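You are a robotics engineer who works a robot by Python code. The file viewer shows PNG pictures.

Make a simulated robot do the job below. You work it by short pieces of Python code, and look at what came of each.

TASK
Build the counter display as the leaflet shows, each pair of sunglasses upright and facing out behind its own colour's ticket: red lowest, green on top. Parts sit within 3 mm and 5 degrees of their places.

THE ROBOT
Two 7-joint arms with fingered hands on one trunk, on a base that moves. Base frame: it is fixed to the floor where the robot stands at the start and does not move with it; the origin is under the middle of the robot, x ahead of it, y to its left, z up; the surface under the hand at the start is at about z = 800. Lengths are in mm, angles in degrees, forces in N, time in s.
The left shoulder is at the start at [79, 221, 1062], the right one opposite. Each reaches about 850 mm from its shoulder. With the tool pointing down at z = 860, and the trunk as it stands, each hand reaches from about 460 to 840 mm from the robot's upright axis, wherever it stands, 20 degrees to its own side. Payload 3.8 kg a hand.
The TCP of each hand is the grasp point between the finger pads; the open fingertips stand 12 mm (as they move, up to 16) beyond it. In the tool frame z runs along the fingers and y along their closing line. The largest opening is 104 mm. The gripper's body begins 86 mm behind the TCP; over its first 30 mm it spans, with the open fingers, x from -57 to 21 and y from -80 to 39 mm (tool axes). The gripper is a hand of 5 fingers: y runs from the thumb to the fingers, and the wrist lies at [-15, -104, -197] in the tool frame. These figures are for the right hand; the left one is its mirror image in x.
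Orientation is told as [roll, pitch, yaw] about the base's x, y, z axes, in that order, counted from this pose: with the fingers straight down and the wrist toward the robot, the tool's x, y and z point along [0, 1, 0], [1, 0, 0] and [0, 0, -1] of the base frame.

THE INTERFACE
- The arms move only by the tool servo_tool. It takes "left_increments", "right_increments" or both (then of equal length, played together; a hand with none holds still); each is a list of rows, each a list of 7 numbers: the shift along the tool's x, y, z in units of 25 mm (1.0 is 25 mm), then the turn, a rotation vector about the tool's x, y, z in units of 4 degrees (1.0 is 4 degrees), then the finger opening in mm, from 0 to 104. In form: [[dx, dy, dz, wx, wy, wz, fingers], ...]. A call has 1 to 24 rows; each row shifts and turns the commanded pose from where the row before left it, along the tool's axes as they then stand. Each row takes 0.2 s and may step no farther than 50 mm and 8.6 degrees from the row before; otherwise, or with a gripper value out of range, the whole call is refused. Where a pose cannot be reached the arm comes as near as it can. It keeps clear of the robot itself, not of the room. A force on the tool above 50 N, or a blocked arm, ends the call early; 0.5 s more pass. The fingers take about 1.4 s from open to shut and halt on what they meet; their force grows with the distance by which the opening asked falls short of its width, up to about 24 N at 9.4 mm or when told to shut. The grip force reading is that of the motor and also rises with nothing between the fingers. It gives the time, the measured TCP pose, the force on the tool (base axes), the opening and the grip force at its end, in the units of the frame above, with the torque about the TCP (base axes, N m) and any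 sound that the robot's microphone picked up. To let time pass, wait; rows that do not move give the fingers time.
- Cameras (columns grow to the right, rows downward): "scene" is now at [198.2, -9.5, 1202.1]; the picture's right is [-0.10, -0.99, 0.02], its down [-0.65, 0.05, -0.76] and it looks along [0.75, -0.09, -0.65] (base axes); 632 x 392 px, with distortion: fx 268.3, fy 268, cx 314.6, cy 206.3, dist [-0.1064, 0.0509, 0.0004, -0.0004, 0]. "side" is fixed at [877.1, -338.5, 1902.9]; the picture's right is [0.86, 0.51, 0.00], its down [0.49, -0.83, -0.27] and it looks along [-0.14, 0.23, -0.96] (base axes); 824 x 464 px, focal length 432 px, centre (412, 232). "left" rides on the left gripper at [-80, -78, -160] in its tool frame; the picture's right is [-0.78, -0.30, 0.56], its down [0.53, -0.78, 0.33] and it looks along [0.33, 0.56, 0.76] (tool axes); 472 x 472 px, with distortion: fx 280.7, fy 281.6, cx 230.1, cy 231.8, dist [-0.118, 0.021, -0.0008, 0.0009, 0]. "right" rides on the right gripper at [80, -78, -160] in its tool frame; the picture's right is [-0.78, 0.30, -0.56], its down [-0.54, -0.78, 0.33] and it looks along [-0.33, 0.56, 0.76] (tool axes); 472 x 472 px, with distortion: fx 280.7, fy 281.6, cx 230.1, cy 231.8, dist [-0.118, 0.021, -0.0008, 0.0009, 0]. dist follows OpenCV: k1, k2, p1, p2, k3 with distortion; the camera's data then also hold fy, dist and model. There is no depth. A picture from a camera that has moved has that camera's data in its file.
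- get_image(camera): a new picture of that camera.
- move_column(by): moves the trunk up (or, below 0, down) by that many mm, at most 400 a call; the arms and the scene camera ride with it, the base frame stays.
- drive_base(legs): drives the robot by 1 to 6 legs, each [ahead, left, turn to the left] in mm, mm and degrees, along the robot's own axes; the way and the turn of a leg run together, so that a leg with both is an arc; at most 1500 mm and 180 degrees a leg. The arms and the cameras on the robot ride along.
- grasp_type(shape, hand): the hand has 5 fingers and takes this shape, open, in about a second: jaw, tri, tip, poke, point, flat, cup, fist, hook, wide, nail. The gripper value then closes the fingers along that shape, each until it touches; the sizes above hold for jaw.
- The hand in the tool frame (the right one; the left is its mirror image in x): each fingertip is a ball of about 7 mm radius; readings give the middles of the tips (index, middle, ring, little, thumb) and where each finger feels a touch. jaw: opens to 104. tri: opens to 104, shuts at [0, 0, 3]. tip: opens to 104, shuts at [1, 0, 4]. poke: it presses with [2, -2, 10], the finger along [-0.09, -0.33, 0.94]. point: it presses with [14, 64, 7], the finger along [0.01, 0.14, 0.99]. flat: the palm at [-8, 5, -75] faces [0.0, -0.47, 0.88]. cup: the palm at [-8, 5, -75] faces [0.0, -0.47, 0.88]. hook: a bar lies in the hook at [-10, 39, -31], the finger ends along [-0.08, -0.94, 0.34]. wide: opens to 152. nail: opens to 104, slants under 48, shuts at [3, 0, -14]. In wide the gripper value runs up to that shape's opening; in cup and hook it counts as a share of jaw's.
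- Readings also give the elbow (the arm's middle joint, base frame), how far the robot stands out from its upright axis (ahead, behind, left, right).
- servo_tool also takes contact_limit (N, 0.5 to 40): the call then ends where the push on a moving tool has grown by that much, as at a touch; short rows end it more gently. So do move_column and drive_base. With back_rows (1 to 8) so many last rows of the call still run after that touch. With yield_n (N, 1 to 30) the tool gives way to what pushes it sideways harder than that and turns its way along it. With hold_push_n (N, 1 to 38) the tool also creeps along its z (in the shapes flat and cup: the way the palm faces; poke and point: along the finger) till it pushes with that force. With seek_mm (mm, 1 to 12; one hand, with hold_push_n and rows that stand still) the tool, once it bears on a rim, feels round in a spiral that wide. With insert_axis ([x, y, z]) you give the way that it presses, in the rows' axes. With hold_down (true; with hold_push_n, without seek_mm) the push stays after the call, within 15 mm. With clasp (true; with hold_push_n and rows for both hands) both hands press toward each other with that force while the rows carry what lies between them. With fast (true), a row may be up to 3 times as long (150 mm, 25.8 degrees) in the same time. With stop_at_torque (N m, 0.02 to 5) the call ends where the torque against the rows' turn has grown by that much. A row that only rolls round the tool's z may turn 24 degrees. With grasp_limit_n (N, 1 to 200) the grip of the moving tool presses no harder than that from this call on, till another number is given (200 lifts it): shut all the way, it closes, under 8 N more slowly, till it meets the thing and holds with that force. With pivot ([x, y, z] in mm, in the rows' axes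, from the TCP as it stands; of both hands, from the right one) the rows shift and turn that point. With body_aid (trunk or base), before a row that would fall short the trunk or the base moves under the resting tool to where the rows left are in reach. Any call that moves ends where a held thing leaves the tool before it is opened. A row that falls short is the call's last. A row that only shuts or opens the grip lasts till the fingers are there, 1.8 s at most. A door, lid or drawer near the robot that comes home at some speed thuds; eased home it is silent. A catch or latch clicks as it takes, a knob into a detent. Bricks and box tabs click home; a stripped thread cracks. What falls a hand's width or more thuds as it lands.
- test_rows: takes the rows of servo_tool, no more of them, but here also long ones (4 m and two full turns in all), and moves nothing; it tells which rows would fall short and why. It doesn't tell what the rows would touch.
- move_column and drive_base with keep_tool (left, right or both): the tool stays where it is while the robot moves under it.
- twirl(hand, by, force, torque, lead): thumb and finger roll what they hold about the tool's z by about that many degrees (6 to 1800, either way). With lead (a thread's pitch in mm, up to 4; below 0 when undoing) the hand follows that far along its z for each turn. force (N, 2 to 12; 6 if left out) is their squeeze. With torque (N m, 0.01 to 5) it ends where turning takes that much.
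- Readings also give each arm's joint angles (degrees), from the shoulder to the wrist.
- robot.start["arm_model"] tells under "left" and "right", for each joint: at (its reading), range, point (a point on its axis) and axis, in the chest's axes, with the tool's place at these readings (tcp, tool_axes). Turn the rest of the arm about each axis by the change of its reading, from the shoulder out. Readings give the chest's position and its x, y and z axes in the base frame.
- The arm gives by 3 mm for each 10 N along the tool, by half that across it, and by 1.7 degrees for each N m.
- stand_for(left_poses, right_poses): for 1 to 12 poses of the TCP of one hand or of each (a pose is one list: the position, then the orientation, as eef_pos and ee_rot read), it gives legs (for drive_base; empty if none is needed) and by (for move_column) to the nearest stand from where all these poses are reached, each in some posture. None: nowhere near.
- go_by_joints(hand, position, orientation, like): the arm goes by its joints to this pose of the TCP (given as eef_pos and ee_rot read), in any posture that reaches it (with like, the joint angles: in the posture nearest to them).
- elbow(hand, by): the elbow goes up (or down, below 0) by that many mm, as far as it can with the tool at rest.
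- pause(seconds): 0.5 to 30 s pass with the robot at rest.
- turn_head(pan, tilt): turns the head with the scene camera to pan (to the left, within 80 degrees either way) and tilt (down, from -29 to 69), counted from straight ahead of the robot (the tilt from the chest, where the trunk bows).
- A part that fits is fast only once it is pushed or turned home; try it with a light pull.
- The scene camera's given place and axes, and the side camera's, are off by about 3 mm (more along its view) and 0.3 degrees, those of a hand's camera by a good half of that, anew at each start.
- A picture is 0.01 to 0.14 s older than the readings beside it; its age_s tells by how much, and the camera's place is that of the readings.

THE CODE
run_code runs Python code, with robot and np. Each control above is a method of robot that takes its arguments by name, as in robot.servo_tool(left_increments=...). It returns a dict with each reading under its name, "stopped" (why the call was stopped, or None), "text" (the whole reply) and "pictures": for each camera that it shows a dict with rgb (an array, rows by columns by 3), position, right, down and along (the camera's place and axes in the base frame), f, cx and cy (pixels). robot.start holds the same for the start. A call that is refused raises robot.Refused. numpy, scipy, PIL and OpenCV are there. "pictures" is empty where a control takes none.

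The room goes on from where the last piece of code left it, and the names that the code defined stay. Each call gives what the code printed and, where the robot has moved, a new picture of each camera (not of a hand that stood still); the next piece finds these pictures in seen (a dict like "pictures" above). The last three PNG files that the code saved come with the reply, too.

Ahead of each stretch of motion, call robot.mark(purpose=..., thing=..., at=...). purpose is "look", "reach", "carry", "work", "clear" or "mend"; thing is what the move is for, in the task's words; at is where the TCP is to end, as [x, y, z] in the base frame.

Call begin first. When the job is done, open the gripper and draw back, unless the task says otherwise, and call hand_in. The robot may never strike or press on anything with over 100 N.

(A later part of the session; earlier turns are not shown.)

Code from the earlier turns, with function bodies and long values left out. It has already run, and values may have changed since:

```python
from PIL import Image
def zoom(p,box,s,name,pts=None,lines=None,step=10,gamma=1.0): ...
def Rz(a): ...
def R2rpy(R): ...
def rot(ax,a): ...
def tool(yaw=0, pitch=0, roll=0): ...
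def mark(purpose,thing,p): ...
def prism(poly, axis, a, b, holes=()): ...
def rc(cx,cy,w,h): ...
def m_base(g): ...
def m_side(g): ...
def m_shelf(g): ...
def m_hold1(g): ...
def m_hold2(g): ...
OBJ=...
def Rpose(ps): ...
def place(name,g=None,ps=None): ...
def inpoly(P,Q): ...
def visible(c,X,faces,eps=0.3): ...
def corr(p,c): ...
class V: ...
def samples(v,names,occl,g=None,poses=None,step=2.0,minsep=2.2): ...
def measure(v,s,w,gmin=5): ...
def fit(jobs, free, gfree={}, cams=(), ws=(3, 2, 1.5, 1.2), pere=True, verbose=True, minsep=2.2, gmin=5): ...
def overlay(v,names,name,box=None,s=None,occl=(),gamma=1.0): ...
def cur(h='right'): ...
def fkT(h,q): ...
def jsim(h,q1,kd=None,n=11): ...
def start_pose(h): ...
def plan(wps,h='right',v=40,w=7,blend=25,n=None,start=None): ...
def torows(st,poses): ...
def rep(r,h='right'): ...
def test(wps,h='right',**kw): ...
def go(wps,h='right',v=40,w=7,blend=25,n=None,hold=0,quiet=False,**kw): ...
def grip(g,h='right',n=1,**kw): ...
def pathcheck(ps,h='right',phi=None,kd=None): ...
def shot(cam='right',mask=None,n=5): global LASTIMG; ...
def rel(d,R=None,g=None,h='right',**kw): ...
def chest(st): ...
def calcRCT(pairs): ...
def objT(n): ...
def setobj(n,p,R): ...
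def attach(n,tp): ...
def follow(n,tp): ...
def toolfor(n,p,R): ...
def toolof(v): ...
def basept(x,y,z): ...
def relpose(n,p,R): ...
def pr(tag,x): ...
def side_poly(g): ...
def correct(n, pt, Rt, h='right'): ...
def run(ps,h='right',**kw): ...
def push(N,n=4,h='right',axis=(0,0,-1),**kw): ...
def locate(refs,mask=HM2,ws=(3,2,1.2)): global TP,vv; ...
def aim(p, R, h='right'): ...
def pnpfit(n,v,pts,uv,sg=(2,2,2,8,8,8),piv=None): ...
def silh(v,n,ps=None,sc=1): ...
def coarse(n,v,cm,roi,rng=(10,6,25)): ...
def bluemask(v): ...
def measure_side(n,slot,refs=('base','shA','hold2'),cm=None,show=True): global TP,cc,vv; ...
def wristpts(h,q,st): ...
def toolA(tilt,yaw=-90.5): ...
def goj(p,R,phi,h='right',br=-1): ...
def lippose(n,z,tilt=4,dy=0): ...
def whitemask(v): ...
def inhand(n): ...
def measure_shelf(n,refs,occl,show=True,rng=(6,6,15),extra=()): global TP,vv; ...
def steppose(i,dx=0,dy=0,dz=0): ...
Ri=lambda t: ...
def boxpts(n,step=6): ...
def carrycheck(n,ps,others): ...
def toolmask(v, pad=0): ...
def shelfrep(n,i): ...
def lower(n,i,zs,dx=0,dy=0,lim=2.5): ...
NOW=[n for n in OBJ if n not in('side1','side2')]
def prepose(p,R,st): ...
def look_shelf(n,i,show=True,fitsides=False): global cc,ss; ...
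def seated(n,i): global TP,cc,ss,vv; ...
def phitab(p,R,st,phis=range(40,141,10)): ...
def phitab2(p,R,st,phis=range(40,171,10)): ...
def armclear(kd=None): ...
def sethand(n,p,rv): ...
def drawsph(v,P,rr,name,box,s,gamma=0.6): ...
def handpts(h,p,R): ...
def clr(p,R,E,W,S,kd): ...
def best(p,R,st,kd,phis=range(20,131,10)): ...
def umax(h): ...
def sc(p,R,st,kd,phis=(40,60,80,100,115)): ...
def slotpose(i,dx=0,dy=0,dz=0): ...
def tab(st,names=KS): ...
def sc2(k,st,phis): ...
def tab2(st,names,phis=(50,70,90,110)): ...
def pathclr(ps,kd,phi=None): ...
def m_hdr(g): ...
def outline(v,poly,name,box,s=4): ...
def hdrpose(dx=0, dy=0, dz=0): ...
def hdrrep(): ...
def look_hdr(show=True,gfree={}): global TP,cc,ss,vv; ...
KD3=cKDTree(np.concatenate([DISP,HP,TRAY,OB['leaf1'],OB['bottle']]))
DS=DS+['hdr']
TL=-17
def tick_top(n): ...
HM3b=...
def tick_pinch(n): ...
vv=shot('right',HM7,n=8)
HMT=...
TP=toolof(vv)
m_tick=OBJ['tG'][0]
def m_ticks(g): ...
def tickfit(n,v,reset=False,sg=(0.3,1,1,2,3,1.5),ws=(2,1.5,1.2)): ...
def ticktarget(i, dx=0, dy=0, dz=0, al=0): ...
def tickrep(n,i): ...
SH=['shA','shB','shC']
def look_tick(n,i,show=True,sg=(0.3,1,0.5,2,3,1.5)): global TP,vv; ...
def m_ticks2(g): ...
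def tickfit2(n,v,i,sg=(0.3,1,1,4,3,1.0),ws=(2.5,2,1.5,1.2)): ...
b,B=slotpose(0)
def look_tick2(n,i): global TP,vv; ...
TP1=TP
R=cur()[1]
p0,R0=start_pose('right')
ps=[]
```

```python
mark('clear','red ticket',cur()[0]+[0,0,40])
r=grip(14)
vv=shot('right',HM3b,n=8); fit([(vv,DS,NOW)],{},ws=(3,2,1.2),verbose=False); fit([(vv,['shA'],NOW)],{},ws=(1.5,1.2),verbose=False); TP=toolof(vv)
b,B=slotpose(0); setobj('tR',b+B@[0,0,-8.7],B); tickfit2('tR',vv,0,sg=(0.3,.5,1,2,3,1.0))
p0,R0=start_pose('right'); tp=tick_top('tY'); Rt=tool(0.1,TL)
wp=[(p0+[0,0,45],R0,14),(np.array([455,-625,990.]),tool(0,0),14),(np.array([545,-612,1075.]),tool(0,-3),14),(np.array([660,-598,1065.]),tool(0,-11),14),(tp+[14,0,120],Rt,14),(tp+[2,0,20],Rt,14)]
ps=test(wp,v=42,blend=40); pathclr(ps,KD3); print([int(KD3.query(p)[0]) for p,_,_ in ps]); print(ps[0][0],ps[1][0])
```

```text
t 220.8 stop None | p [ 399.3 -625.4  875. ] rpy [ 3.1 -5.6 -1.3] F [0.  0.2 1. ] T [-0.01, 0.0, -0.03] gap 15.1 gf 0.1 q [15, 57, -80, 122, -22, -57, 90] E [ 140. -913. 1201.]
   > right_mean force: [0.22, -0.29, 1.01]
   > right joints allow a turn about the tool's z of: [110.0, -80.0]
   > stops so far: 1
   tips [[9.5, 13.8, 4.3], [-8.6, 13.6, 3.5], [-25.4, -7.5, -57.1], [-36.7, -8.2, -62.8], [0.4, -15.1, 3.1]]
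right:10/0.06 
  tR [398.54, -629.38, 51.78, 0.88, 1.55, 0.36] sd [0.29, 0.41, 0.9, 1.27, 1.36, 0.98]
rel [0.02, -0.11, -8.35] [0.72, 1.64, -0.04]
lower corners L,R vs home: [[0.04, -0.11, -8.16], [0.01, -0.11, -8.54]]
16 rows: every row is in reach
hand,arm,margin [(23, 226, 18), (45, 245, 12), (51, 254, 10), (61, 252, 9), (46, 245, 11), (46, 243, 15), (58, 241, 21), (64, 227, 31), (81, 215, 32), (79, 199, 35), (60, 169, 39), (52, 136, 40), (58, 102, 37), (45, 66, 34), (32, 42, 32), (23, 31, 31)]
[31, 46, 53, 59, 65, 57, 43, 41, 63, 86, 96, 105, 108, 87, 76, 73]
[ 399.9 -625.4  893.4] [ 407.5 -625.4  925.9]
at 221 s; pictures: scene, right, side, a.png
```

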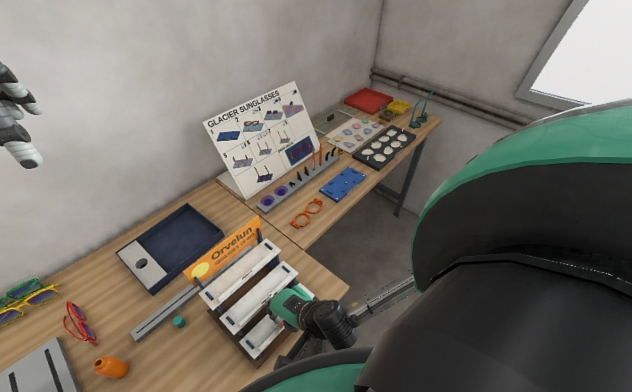

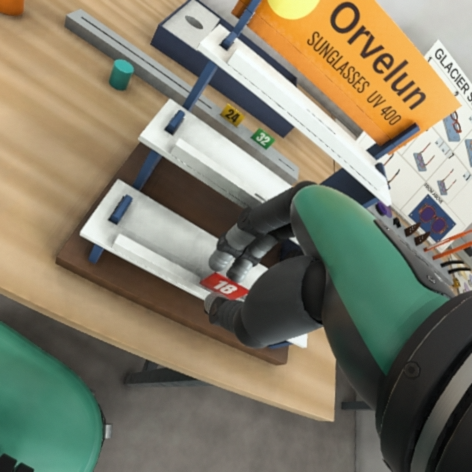

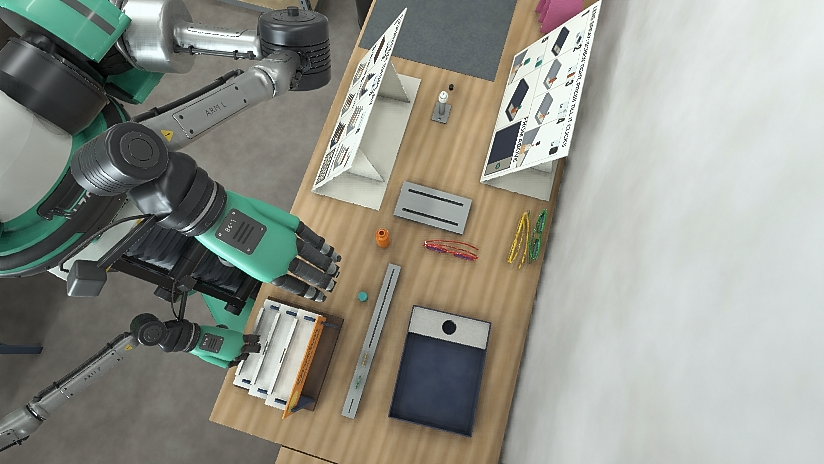

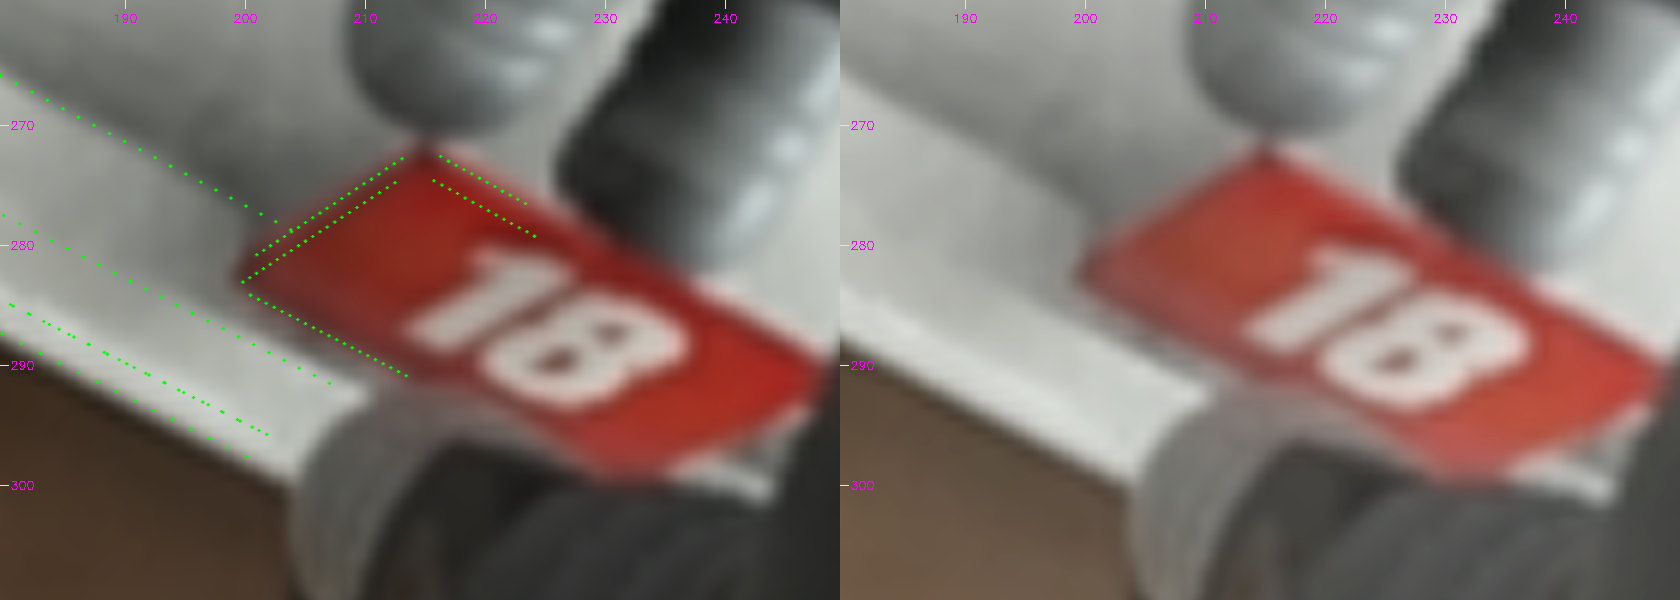

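```python
for k in('tY','tG'): OBJ[k][1][2]=5+29.26-27.5
tp=tick_top('tY'); print(tp)
wp=wp[:4]+[(tp+[14,0,120],Rt,14),(tp+[2,0,18],Rt,13)]
mark('reach','yellow ticket',tp+[0,0,-4])
r=go(wp,v=42,blend=40); print(armclear(KD3))
def loc_tick(n):
    global vv,TP
    vv=shot('right',HM3b); fit([(vv,['hold2','base','sR','sL'],NOW)],{},ws=(3,2,1.2),verbose=False); TP=toolof(vv)
    fit([(vv,[n],NOW)],{n:[.5,.7,0,0,1,.5]},ws=(2,1.5,1.2),pere=False,minsep=1.0); print('tool',TP[0],R2rpy(TP[1]),'want',tick_pinch(n)[0])
    overlay(vv,['hold2',n],'a.png',box=(150,230,290,340),occl=NOW)
loc_tick('tY')
```

```text
[ 667.9 -591.9  836.1]
t 224.4 stop None | p [ 669.5 -592.8  851.4] rpy [-0.2 17.   0.1] F [ 0.7 -0.7  1. ] T [-0.02, 0.0, -0.03] gap 15.4 gf 0.0 q [48, 8, -68, 47, 38, -55, 33] E [ 348. -729. 1191.]
   > right joints allow a turn about the tool's z of: [40.0, -40.0]
   > stops so far: 1
23
right:39/0.25 
  tY [668.0, -592.03, 6.76, 0, 0.18, 0.55] sd [0.32, 0.6, 0.68, 0.42]
tool [ 669.7 -594.2  851.4] [-0.2 17.1  0.1] want [ 669.  -592.   832.2]
at 224 s; pictures: scene, right, side, a.png
```

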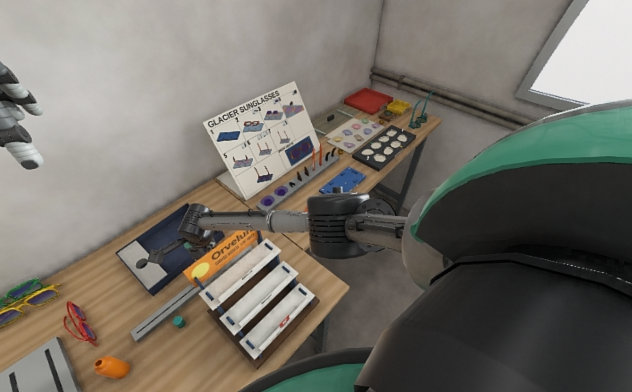

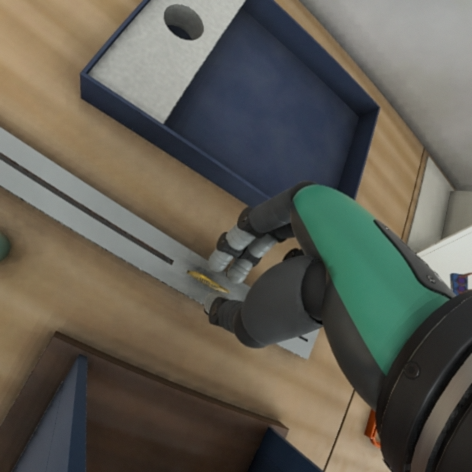

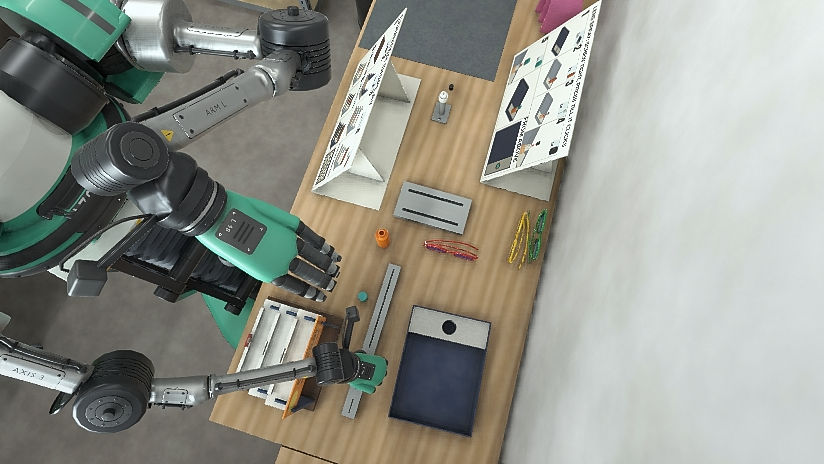

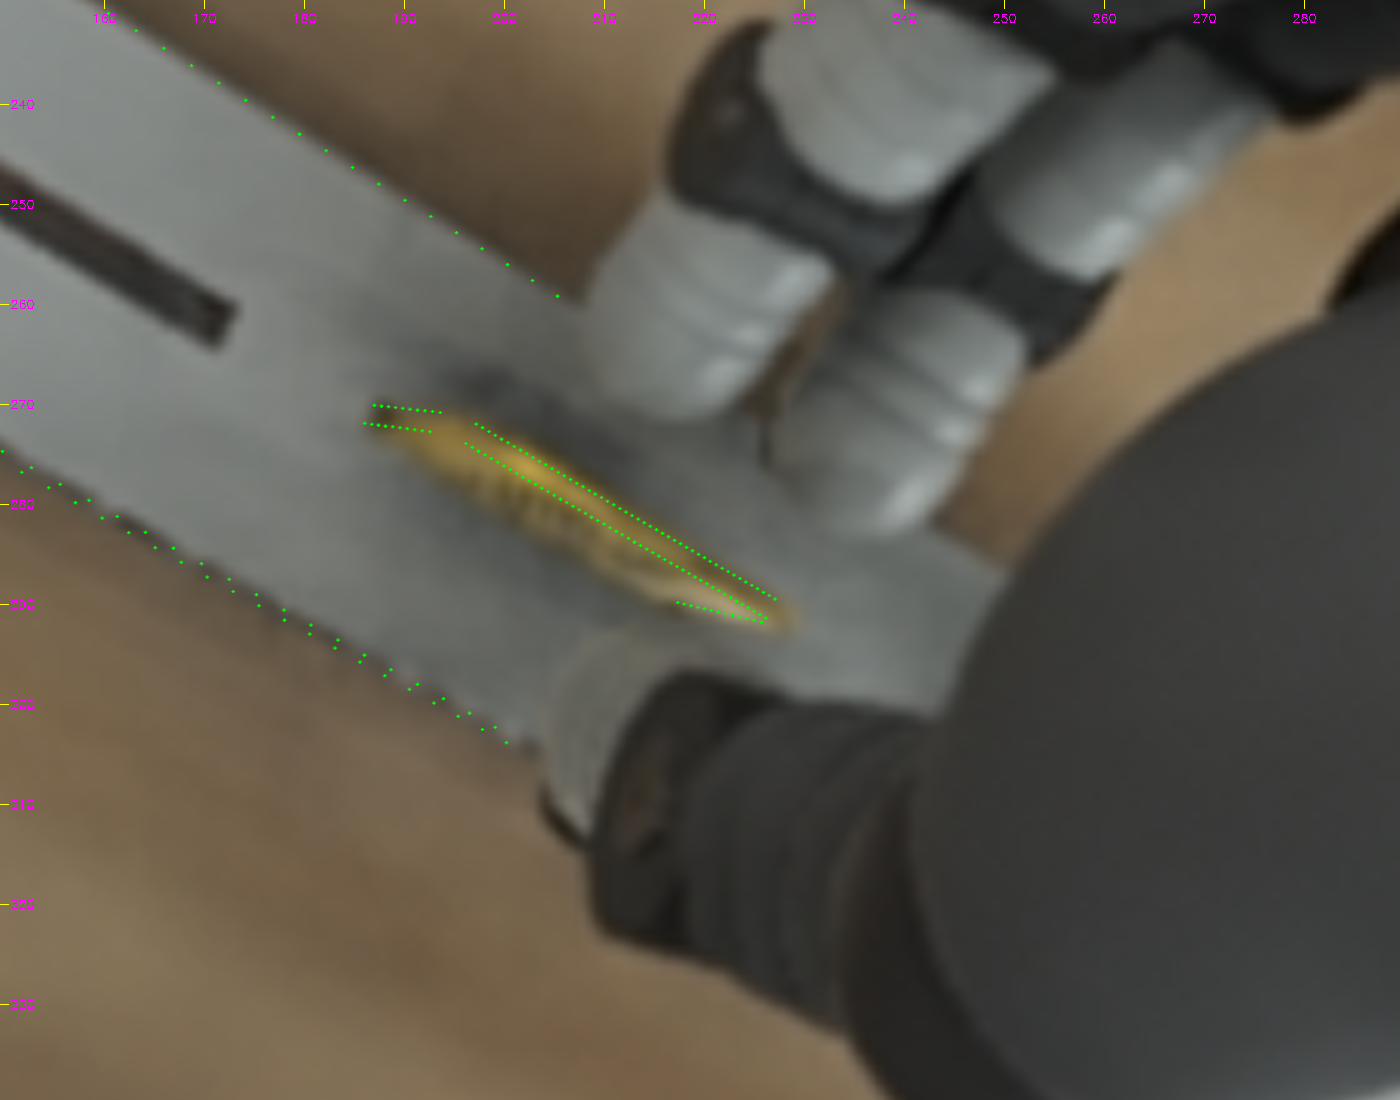

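```python
def pick_tick(n,i,name):
    global vv,TP
    pa,Ra=aim(*tick_pinch(n))
    r=go([(pa+[0.3,0,11],Ra,12),(pa+[0,0,-0.3],Ra,9)],v=6,blend=6,contact_limit=2.5)
    vv=shot('right',HM3b); fit([(vv,['hold2','base','sR','sL'],NOW)],{},ws=(3,2,1.2),verbose=False); TP=toolof(vv); e=TP[0]-tick_pinch(n)[0]; print('off',e)
    if abs(e[0])<2 and abs(e[1])<3 and -2<e[2]<1.3:
        r=grip(0,grasp_limit_n=6)
        mark('carry',name,slotpose(i,dz=14)[0])
        r=rel((0.5,0,30),v=7,contact_limit=6)
        vv=shot('right',HMT,n=8); fit([(vv,['hold2','base','sR','sL'],['hold2','base','sR','sL'])],{},ws=(3,2,1.2),verbose=False); TP=toolof(vv)
        sethand(n,[e[1]*-1-0.5,-2,22],[3,0,-1]); tickfit(n,vv,sg=(0.3,1.5,1,2,3,1.5),ws=(3,2,1.5,1.2))
        overlay(vv,[n],'a.png',box=(175,255,255,315),s=16,occl=[n])
pick_tick('tY',1,'yellow ticket')
```

```text
t 225.8 stop None | p [ 670.4 -589.3  834. ] rpy [-0.2 17.   0.2] F [-0.1  0.   0.1] T [-0.01, -0.01, 0.03] gap 9.0 gf 0.1 q [48, 4, -68, 41, 38, -51, 31] E [ 351. -711. 1190.]
   > right joints allow a turn about the tool's z of: [30.0, -30.0]
   > stops so far: 1
off [1.  1.5 0.9]
t 227.1 stop None | p [ 670.6 -590.5  833. ] rpy [-0.3 17.  -0. ] F [1.  0.3 0.4] T [-0.0, -0.02, 0.03] gap 2.6 gf 6.3 q [48, 5, -68, 41, 38, -51, 31] E [ 349. -715. 1190.]
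   > right_mean force: [0.26, 0.04, 0.06]
   > right_touch: [[7.9, 1.1, 5.5], [-9.4, 0.7, 5.2], -, -, [0.2, -2.0, 1.3]]
   > right joints allow a turn about the tool's z of: [30.0, -30.0]
   > stops so far: 1
   tips [[8.2, 7.3, 4.1], [-9.1, 6.2, 3.3], [-24.8, -6.9, -60.8], [-36.2, -7.2, -65.1], [0.7, -7.0, 1.6]]
t 229.0 stop None | p [ 670.7 -589.6  864.3] rpy [-0.3 17.  -0. ] F [-0.7 -0.8  0.3] T [0.01, -0.01, -0.04] gap 1.6 gf 5.9 q [49, 10, -70, 51, 39, -57, 35] E [ 345. -737. 1195.]
   > right_touch: [[8.9, 0.8, 3.0], [-8.6, 0.5, 3.7], -, -, [0.4, -1.6, 1.5]]
   > right joints allow a turn about the tool's z of: [40.0, -40.0]
   > stops so far: 1
right:28/0.26 
  tY [661.55, -593.1, 41.19, 0.05, 19.17, 0.87] sd [0.23, 0.6, 0.96, 1.54, 0.78, 1.17]
in hand ([-1.4, -2.1, 22.3], [2.27, 0.09, -0.78]) at pinch [-1.42, -1.31, 3.02]
at 229 s; pictures: scene, right, side, a.png
```

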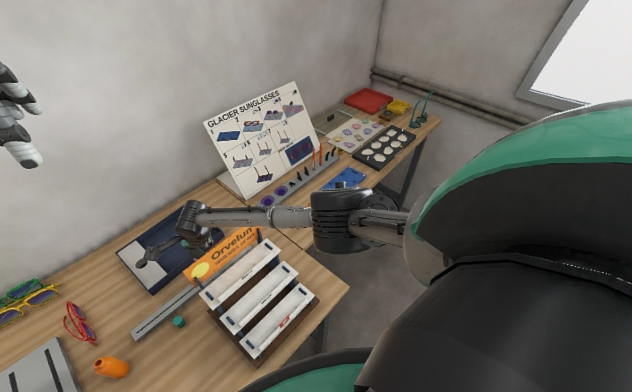

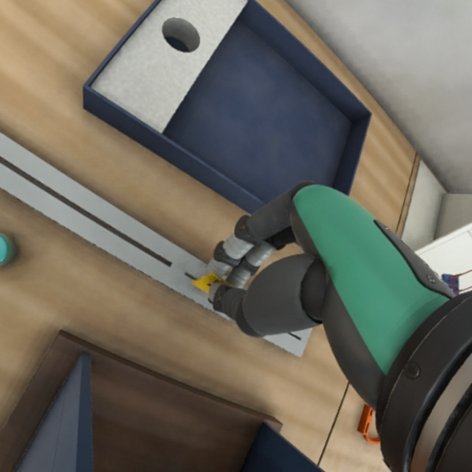

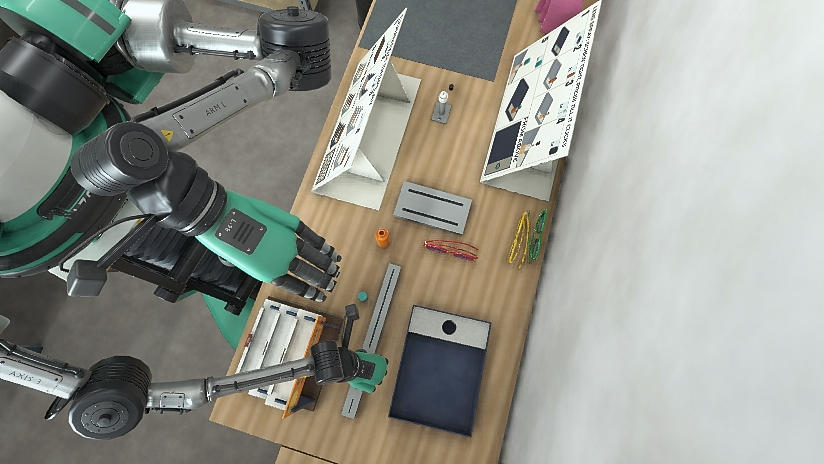

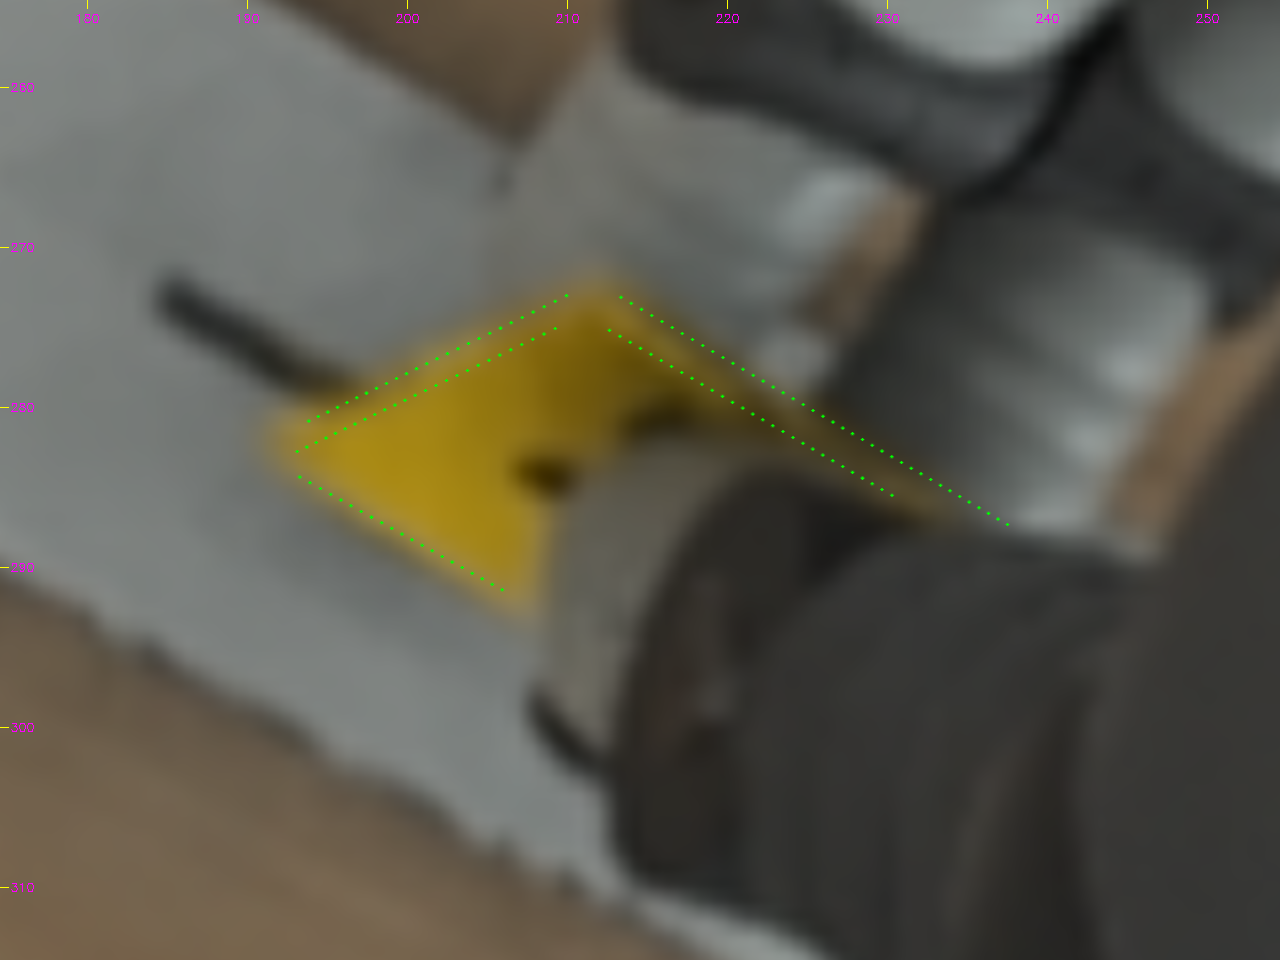

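```python
import inspect
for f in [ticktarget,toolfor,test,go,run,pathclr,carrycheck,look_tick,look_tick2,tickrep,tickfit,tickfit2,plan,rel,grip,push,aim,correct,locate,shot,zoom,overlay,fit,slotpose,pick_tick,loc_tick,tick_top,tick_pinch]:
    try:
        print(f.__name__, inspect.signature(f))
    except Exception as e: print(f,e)
p0,R0=cur(); print(p0,R2rpy(R0))
ph,Rh=toolfor('tY',*ticktarget(1,-1,-1.3,6,6)); print(ph,R2rpy(Rh))
```

```text
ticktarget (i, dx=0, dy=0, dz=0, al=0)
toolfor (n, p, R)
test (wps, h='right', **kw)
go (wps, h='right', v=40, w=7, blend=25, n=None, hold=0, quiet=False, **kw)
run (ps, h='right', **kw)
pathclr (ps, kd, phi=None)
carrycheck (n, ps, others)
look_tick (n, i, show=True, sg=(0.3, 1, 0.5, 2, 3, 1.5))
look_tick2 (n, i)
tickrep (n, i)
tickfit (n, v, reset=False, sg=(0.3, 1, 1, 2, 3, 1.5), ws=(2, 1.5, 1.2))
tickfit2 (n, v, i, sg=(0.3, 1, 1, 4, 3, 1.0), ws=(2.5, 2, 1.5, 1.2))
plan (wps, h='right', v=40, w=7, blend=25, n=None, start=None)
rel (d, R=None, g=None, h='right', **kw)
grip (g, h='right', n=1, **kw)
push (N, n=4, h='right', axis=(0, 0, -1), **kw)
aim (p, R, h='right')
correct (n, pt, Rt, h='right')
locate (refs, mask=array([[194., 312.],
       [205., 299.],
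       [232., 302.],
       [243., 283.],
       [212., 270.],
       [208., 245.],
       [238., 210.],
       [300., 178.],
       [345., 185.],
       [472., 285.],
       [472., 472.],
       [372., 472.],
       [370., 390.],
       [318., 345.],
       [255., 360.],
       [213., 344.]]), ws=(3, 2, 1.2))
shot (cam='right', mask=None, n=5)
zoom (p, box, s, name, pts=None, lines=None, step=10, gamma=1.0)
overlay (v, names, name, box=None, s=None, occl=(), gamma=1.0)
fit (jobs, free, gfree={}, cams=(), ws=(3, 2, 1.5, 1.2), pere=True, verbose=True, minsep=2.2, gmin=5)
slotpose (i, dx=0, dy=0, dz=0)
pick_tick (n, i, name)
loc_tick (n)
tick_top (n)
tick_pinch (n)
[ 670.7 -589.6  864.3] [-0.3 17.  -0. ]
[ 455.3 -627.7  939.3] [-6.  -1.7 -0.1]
at 229 s; pictures: none, as the robot has not moved
```

```python
p0,R0=cur()
ph,Rh=toolfor('tY',*ticktarget(1,-0.3,-1.1,7,6)); print(ph,R2rpy(Rh))
wps=[(p0+[12,0,95],R0,0),(np.array([660,-600,1085.]),tool(0,-10),0),(np.array([545,-615,1092.]),tool(0,-3),0),(ph+[4,0,50],Rh,0),(ph,Rh,0)]
print(test(wps,v=42,blend=50))
ps=plan(wps,v=42,blend=50); print(len(ps))
print(pathclr(ps,KD3))
print(carrycheck('tY',ps,['hdr','shA','shB','shC','hold2']))
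print(list(OBJ.keys()))
```

```text
[ 456.  -627.5  940.3] [-6.  -1.7 -0.1]
14 rows: every row is in reach
[(array([ 673.1, -589.6,  883.4]), array([[-0. ,  1. , -0.3],
       [ 1. ,  0. , -0. ],
       [-0. , -0.3, -1. ]]), 0.0), (array([ 677.5, -589.7,  919.4]), array([[-0. ,  1. , -0.3],
       [ 1. ,  0. , -0. ],
       [-0. , -0.3, -1. ]]), 0.0), (array([ 679.6, -590.5,  961.7]), array([[-0. ,  1. , -0.3],
       [ 1. ,  0. , -0. ],
       [-0. , -0.3, -1. ]]), 0.0), (array([ 674.6, -593.3, 1003.7]), array([[-0. ,  1. , -0.3],
       [ 1. ,  0. , -0. ],
       [-0. , -0.3, -1. ]]), 0.0), (array([ 666.7, -596.8, 1045. ]), array([[-0. ,  1. , -0.2],
       [ 1. ,  0. , -0. ],
       [-0. , -0.2, -1. ]]), 0.0), (array([ 650.4, -600.7, 1077.1]), array([[-0. ,  1. , -0.2],
       [ 1. ,  0. , -0. ],
       [-0. , -0.2, -1. ]]), 0.0), (array([ 614.9, -605.9, 1087.4]), array([[-0. ,  1. , -0.1],
       [ 1. , -0. , -0. ],
       [-0. , -0.1, -1. ]]), 0.0), (array([ 573.5, -611.3, 1089. ]), array([[-0. ,  1. , -0.1],
       [ 1. , -0. , -0. ],
       [-0. , -0.1, -1. ]]), 0.0), (array([ 537.3, -616.2, 1077.3]), array([[ 0.,  1., -0.],
       [ 1., -0., -0.],
       [-0., -0., -1.]]), 0.0), (array([ 508.5, -620.4, 1048.2]), array([[ 0.,  1., -0.],
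       [ 1., -0., -0.],
       [-0., -0., -1.]]), 0.0), (array([ 481.8, -624.3, 1015.4]), array([[ 0. ,  1. ,  0. ],
       [ 1. , -0. , -0.1],
       [-0.1,  0. , -1. ]]), 0.0), (array([ 462.6, -626.9,  979.4]), array([[ 0. ,  1. ,  0. ],
       [ 1. , -0. , -0.1],
       [-0.1,  0. , -1. ]]), 0.0), (array([ 457.5, -627.4,  952.9]), array([[ 0. ,  1. ,  0. ],
       [ 1. , -0. , -0.1],
       [-0.1,  0. , -1. ]]), 0.0), (array([ 456. , -627.5,  940.3]), array([[ 0. ,  1. ,  0. ],
       [ 1. , -0. , -0.1],
       [-0.1,  0. , -1. ]]), 0.0)]
2
Traceback (most recent call last):
  File "code173", line 7, in <module>
    print(pathclr(ps,KD3))
          ~~~~~~~^^^^^^^^
  File "code133", line 4, in pathclr
    for p,R,g in ps:
        ^^^^^
ValueError: not enough values to unpack (expected 3, got 2)
at 229 s; pictures: scene, side
```

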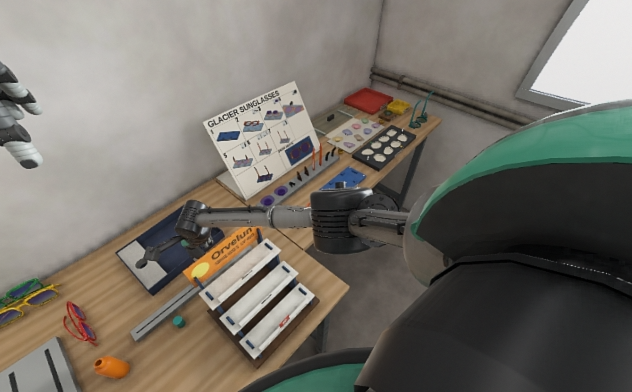

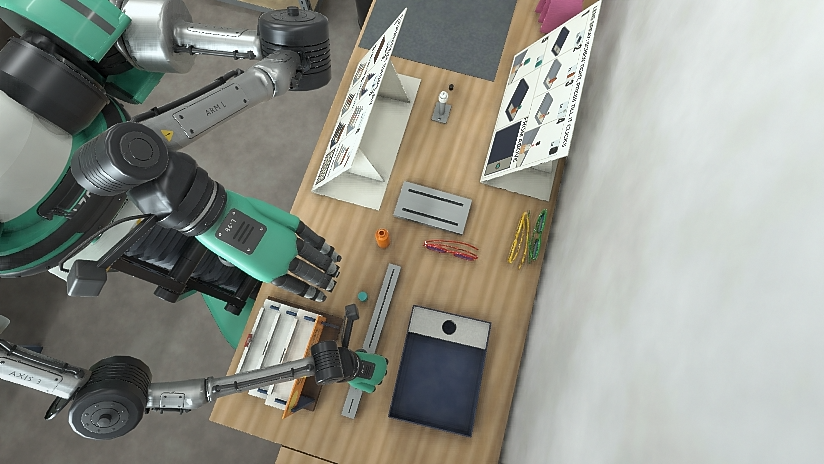

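```python
ps=test(wps,v=42,blend=50)
print(pathclr(ps,KD3))
print(carrycheck('tY',ps,['hdr','shA','shB','shC','hold2']))
print(list(OBJ.keys()))
```

```text
14 rows: every row is in reach
hand,arm,margin [(41, 57, 33), (53, 89, 36), (53, 126, 38), (58, 160, 40), (78, 193, 36), (96, 218, 32), (90, 233, 30), (78, 247, 26), (68, 253, 17), (52, 249, 13), (50, 247, 11), (51, 242, 12), (29, 231, 15), (20, 223, 17)]
None
held clearance [47, 82, 98, 96, 84, 72, 48, 34, 43, 64, 43, 44, 19, 7]
None
['base', 'side1', 'side2', 'shA', 'shB', 'shC', 'hold1', 'hold2', 'hdr', 'tY', 'tG', 'tR', 'sR', 'sL']
at 229 s; pictures: scene, side
```

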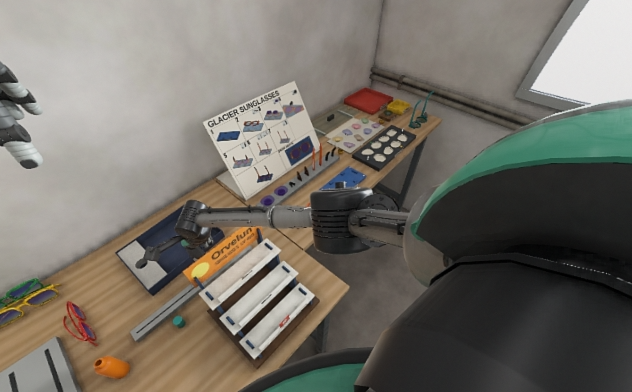

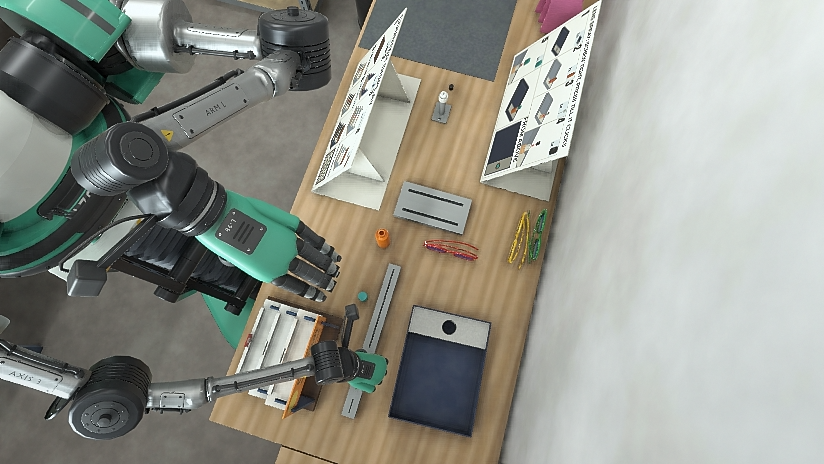

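```python
mark('carry','yellow ticket',ph)
r=go(wps,v=42,blend=50)
look_tick('tY',1)
```

```text
t 232.3 stop None | p [ 454.3 -627.9  940.2] rpy [-5.8 -1.6 -0.4] F [0.5 0.6 0.3] T [-0.01, -0.02, 0.02] gap 2.1 gf 6.5 q [27, 52, -77, 127, -2, -73, 72] E [ 186. -904. 1200.]
   > right_touch: [[8.8, 0.9, 3.4], [-8.6, 0.0, 2.9], -, -, [0.1, -1.6, 1.8]]
   > right joints allow a turn about the tool's z of: [60.0, -260.0]
   > stops so far: 1
right:28/0.25 
  tY [451.67, -633.85, 115.45, -6.05, 1.64, 0.93] sd [0.25, 0.53, 0.45, 1.47, 0.74, 1.17]
in hand ([-1.9, -2.3, 22.6], [3.12, -0.25, -1.63]) at pinch [-1.85, -1.22, 3.03]
rel [-3.24, -3.61, 7.64] [-6.11, 0.98, 0.51]
lower corners L,R vs home: [[-3.4, -3.7, 6.01], [-3.08, -3.52, 9.27]]
at 232 s; pictures: scene, right, side, a.png
```

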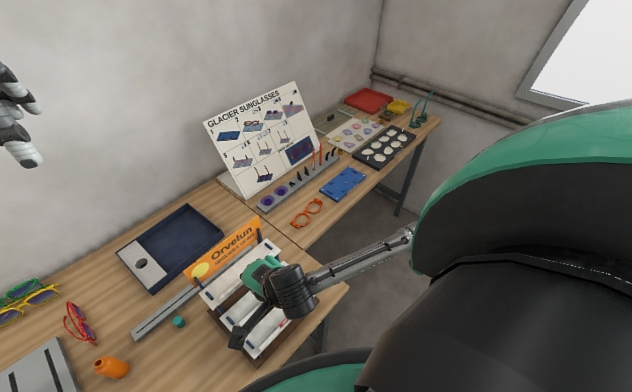

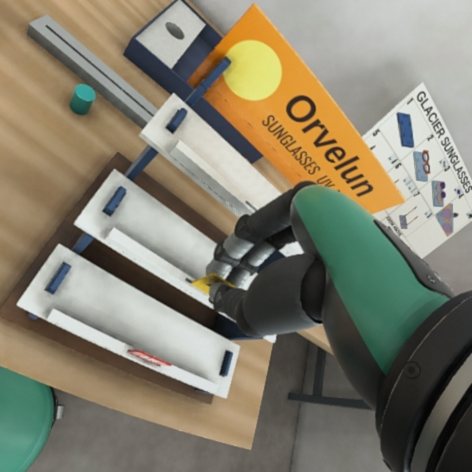

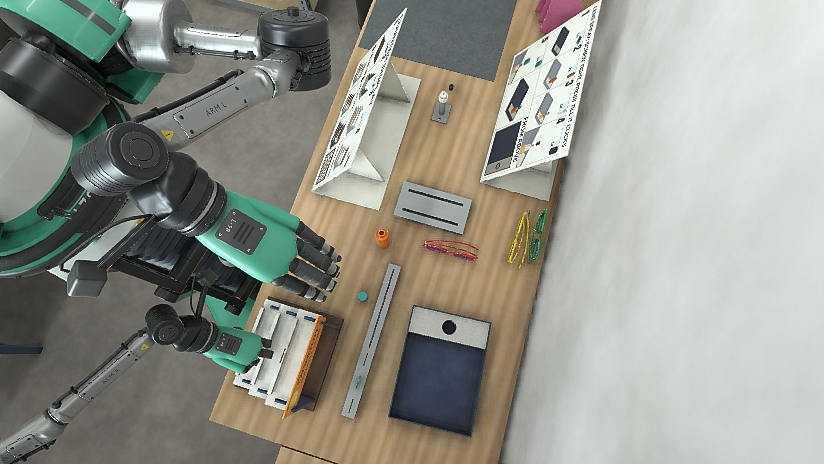

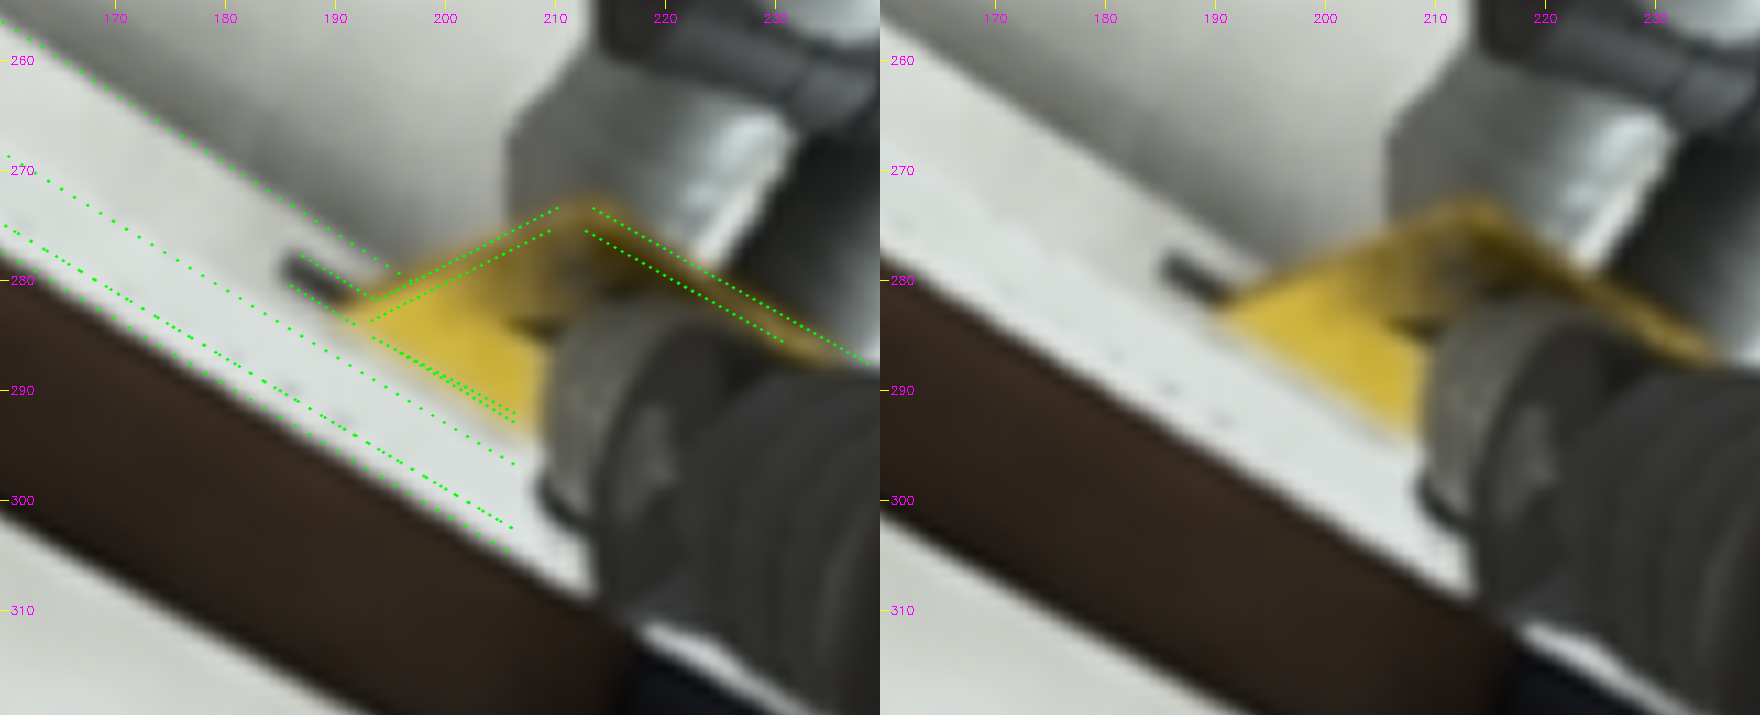

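```python
p0,R0=cur()
pt,Rt=ticktarget(1,0.2,-1.1,3.2,6)
ph,Rh=correct('tY',pt,Rt) if False else toolfor('tY',pt,Rt)
print(p0,ph,R2rpy(Rh))
r=rel([3.6,2.6,-4.4])
look_tick('tY',1)
```

```text
[ 454.3 -627.9  940.2] [ 456.4 -627.1  936.8] [-5.7 -2.6 -0.9]
t 232.9 stop None | p [ 458.8 -626.3  935.4] rpy [-5.8 -1.5 -0.5] F [-0.4 -0.   0.3] T [0.01, -0.0, -0.02] gap 2.6 gf 6.3 q [28, 51, -78, 126, -1, -72, 72] E [ 191. -901. 1199.]
   > right_touch: [[8.1, 0.9, 2.9], [-8.0, 0.9, 2.8], -, -, [0.1, -1.6, 2.6]]
   > right joints allow a turn about the tool's z of: [90.0, -260.0]
   > stops so far: 1
right:27/0.38 
  tY [456.03, -631.34, 110.53, -6.3, 2.19, 0.35] sd [0.25, 0.53, 0.45, 1.49, 0.8, 1.22]
in hand ([-1.5, -2.3, 22.6], [3.62, -0.49, -1.14]) at pinch [-1.35, -1.09, 3.04]
rel [1.19, -1.14, 2.77] [-6.35, 1.53, -0.07]
lower corners L,R vs home: [[1.17, -1.24, 1.08], [1.22, -1.05, 4.46]]
at 233 s; pictures: scene, right, side, a.png
```

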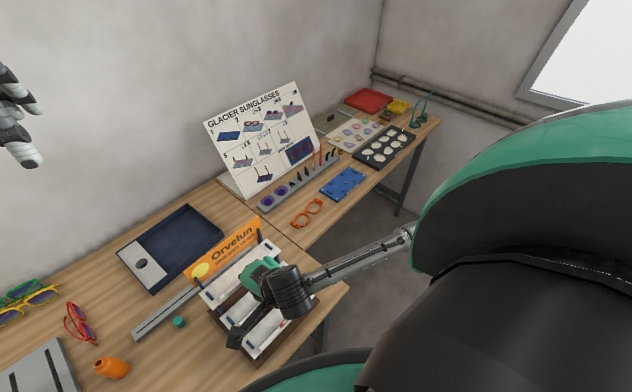

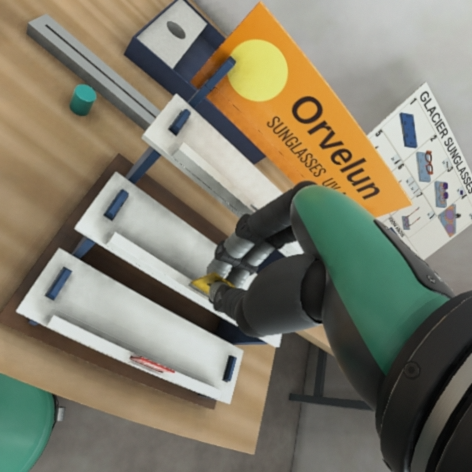

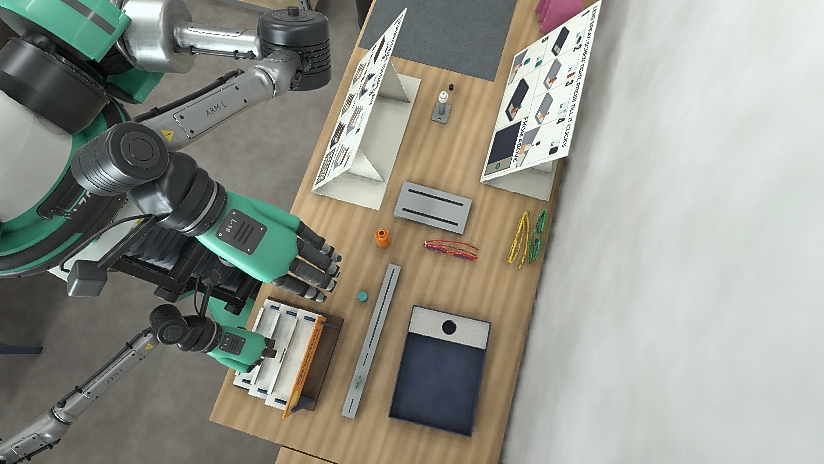

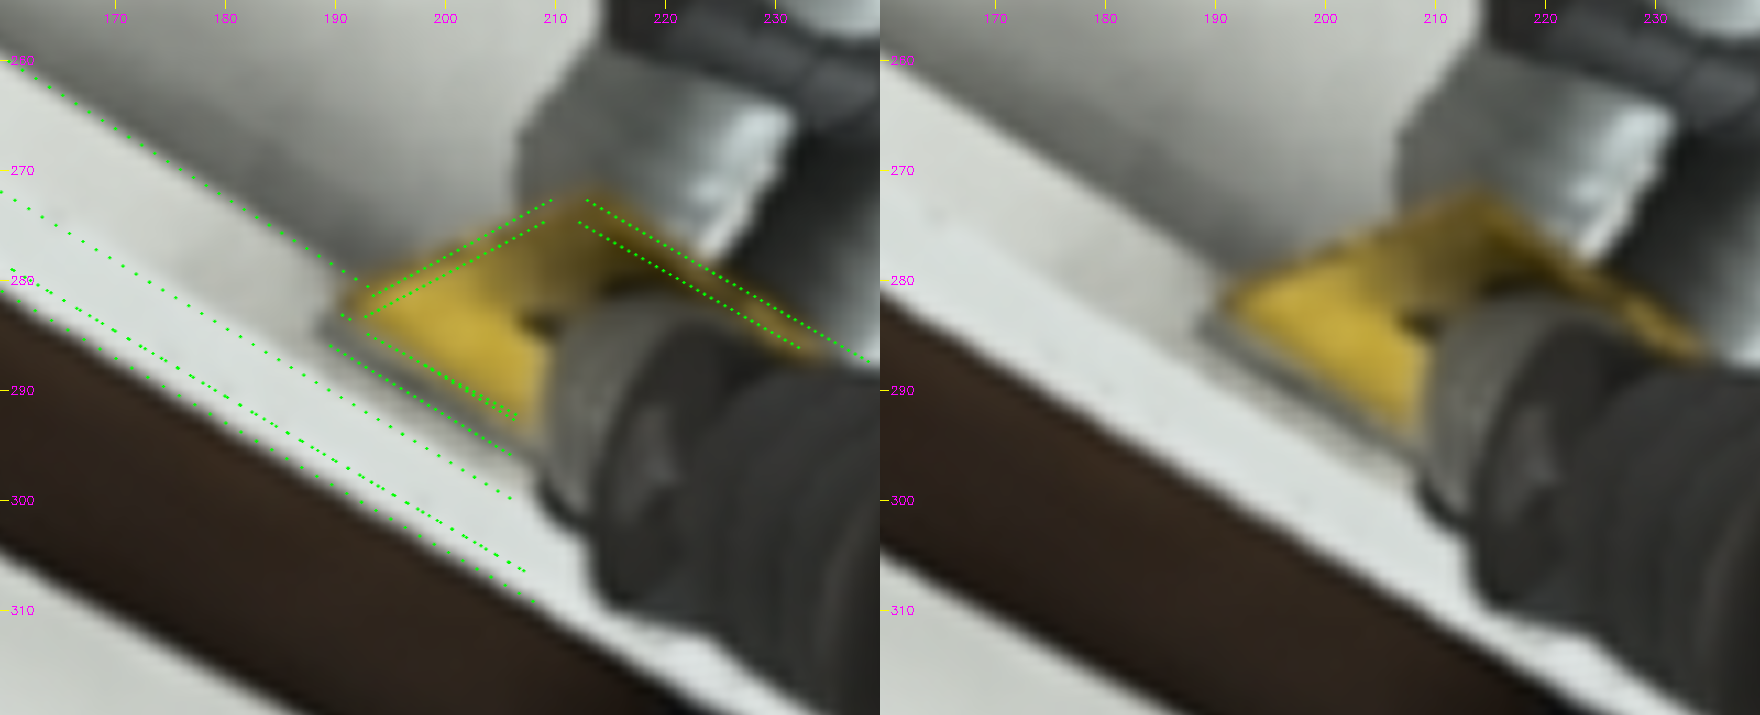

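```python
p0,R0=cur()
ps=[(p0+np.array([-d,0,0]),R0,0) for d in (0.5,0.9,0.9,1.1,1.3,1.3)]
r=run(ps,hold_push_n=1.3,insert_axis=list(R0.T@np.array([0,0,-1.])))
look_tick2('tY',1)
```

```text
t 234.2 stop None | p [ 455.4 -627.8  934.6] rpy [-5.8 -1.6 -0.4] F [-0.6 -0.4  1.8] T [-0.03, 0.01, -0.03] gap 2.6 gf 5.5 q [28, 51, -78, 126, -2, -72, 72] E [ 192. -906. 1202.]
   > right_touch: [[8.0, 0.5, 2.9], [-8.9, 1.0, 3.0], -, -, [-0.2, -0.6, 1.7]]
   > right joints allow a turn about the tool's z of: [90.0, -260.0]
   > stops so far: 1
right:19/0.19 
  tY [453.76, -632.32, 109.53, -6.67, 1.79, 0.3] sd [0.29, 0.71, 0.91, 2.02, 1.27, 0.91]
rel [-1.08, -2.1, 1.74] [-6.72, 1.13, -0.12]
lower corners L,R vs home: [[-1.08, -2.21, -0.04], [-1.07, -2.0, 3.53]]
([-1.5, -2.3, 22.7], [3.37, -0.78, -1.08])
at 234 s; pictures: scene, side, a.png
```

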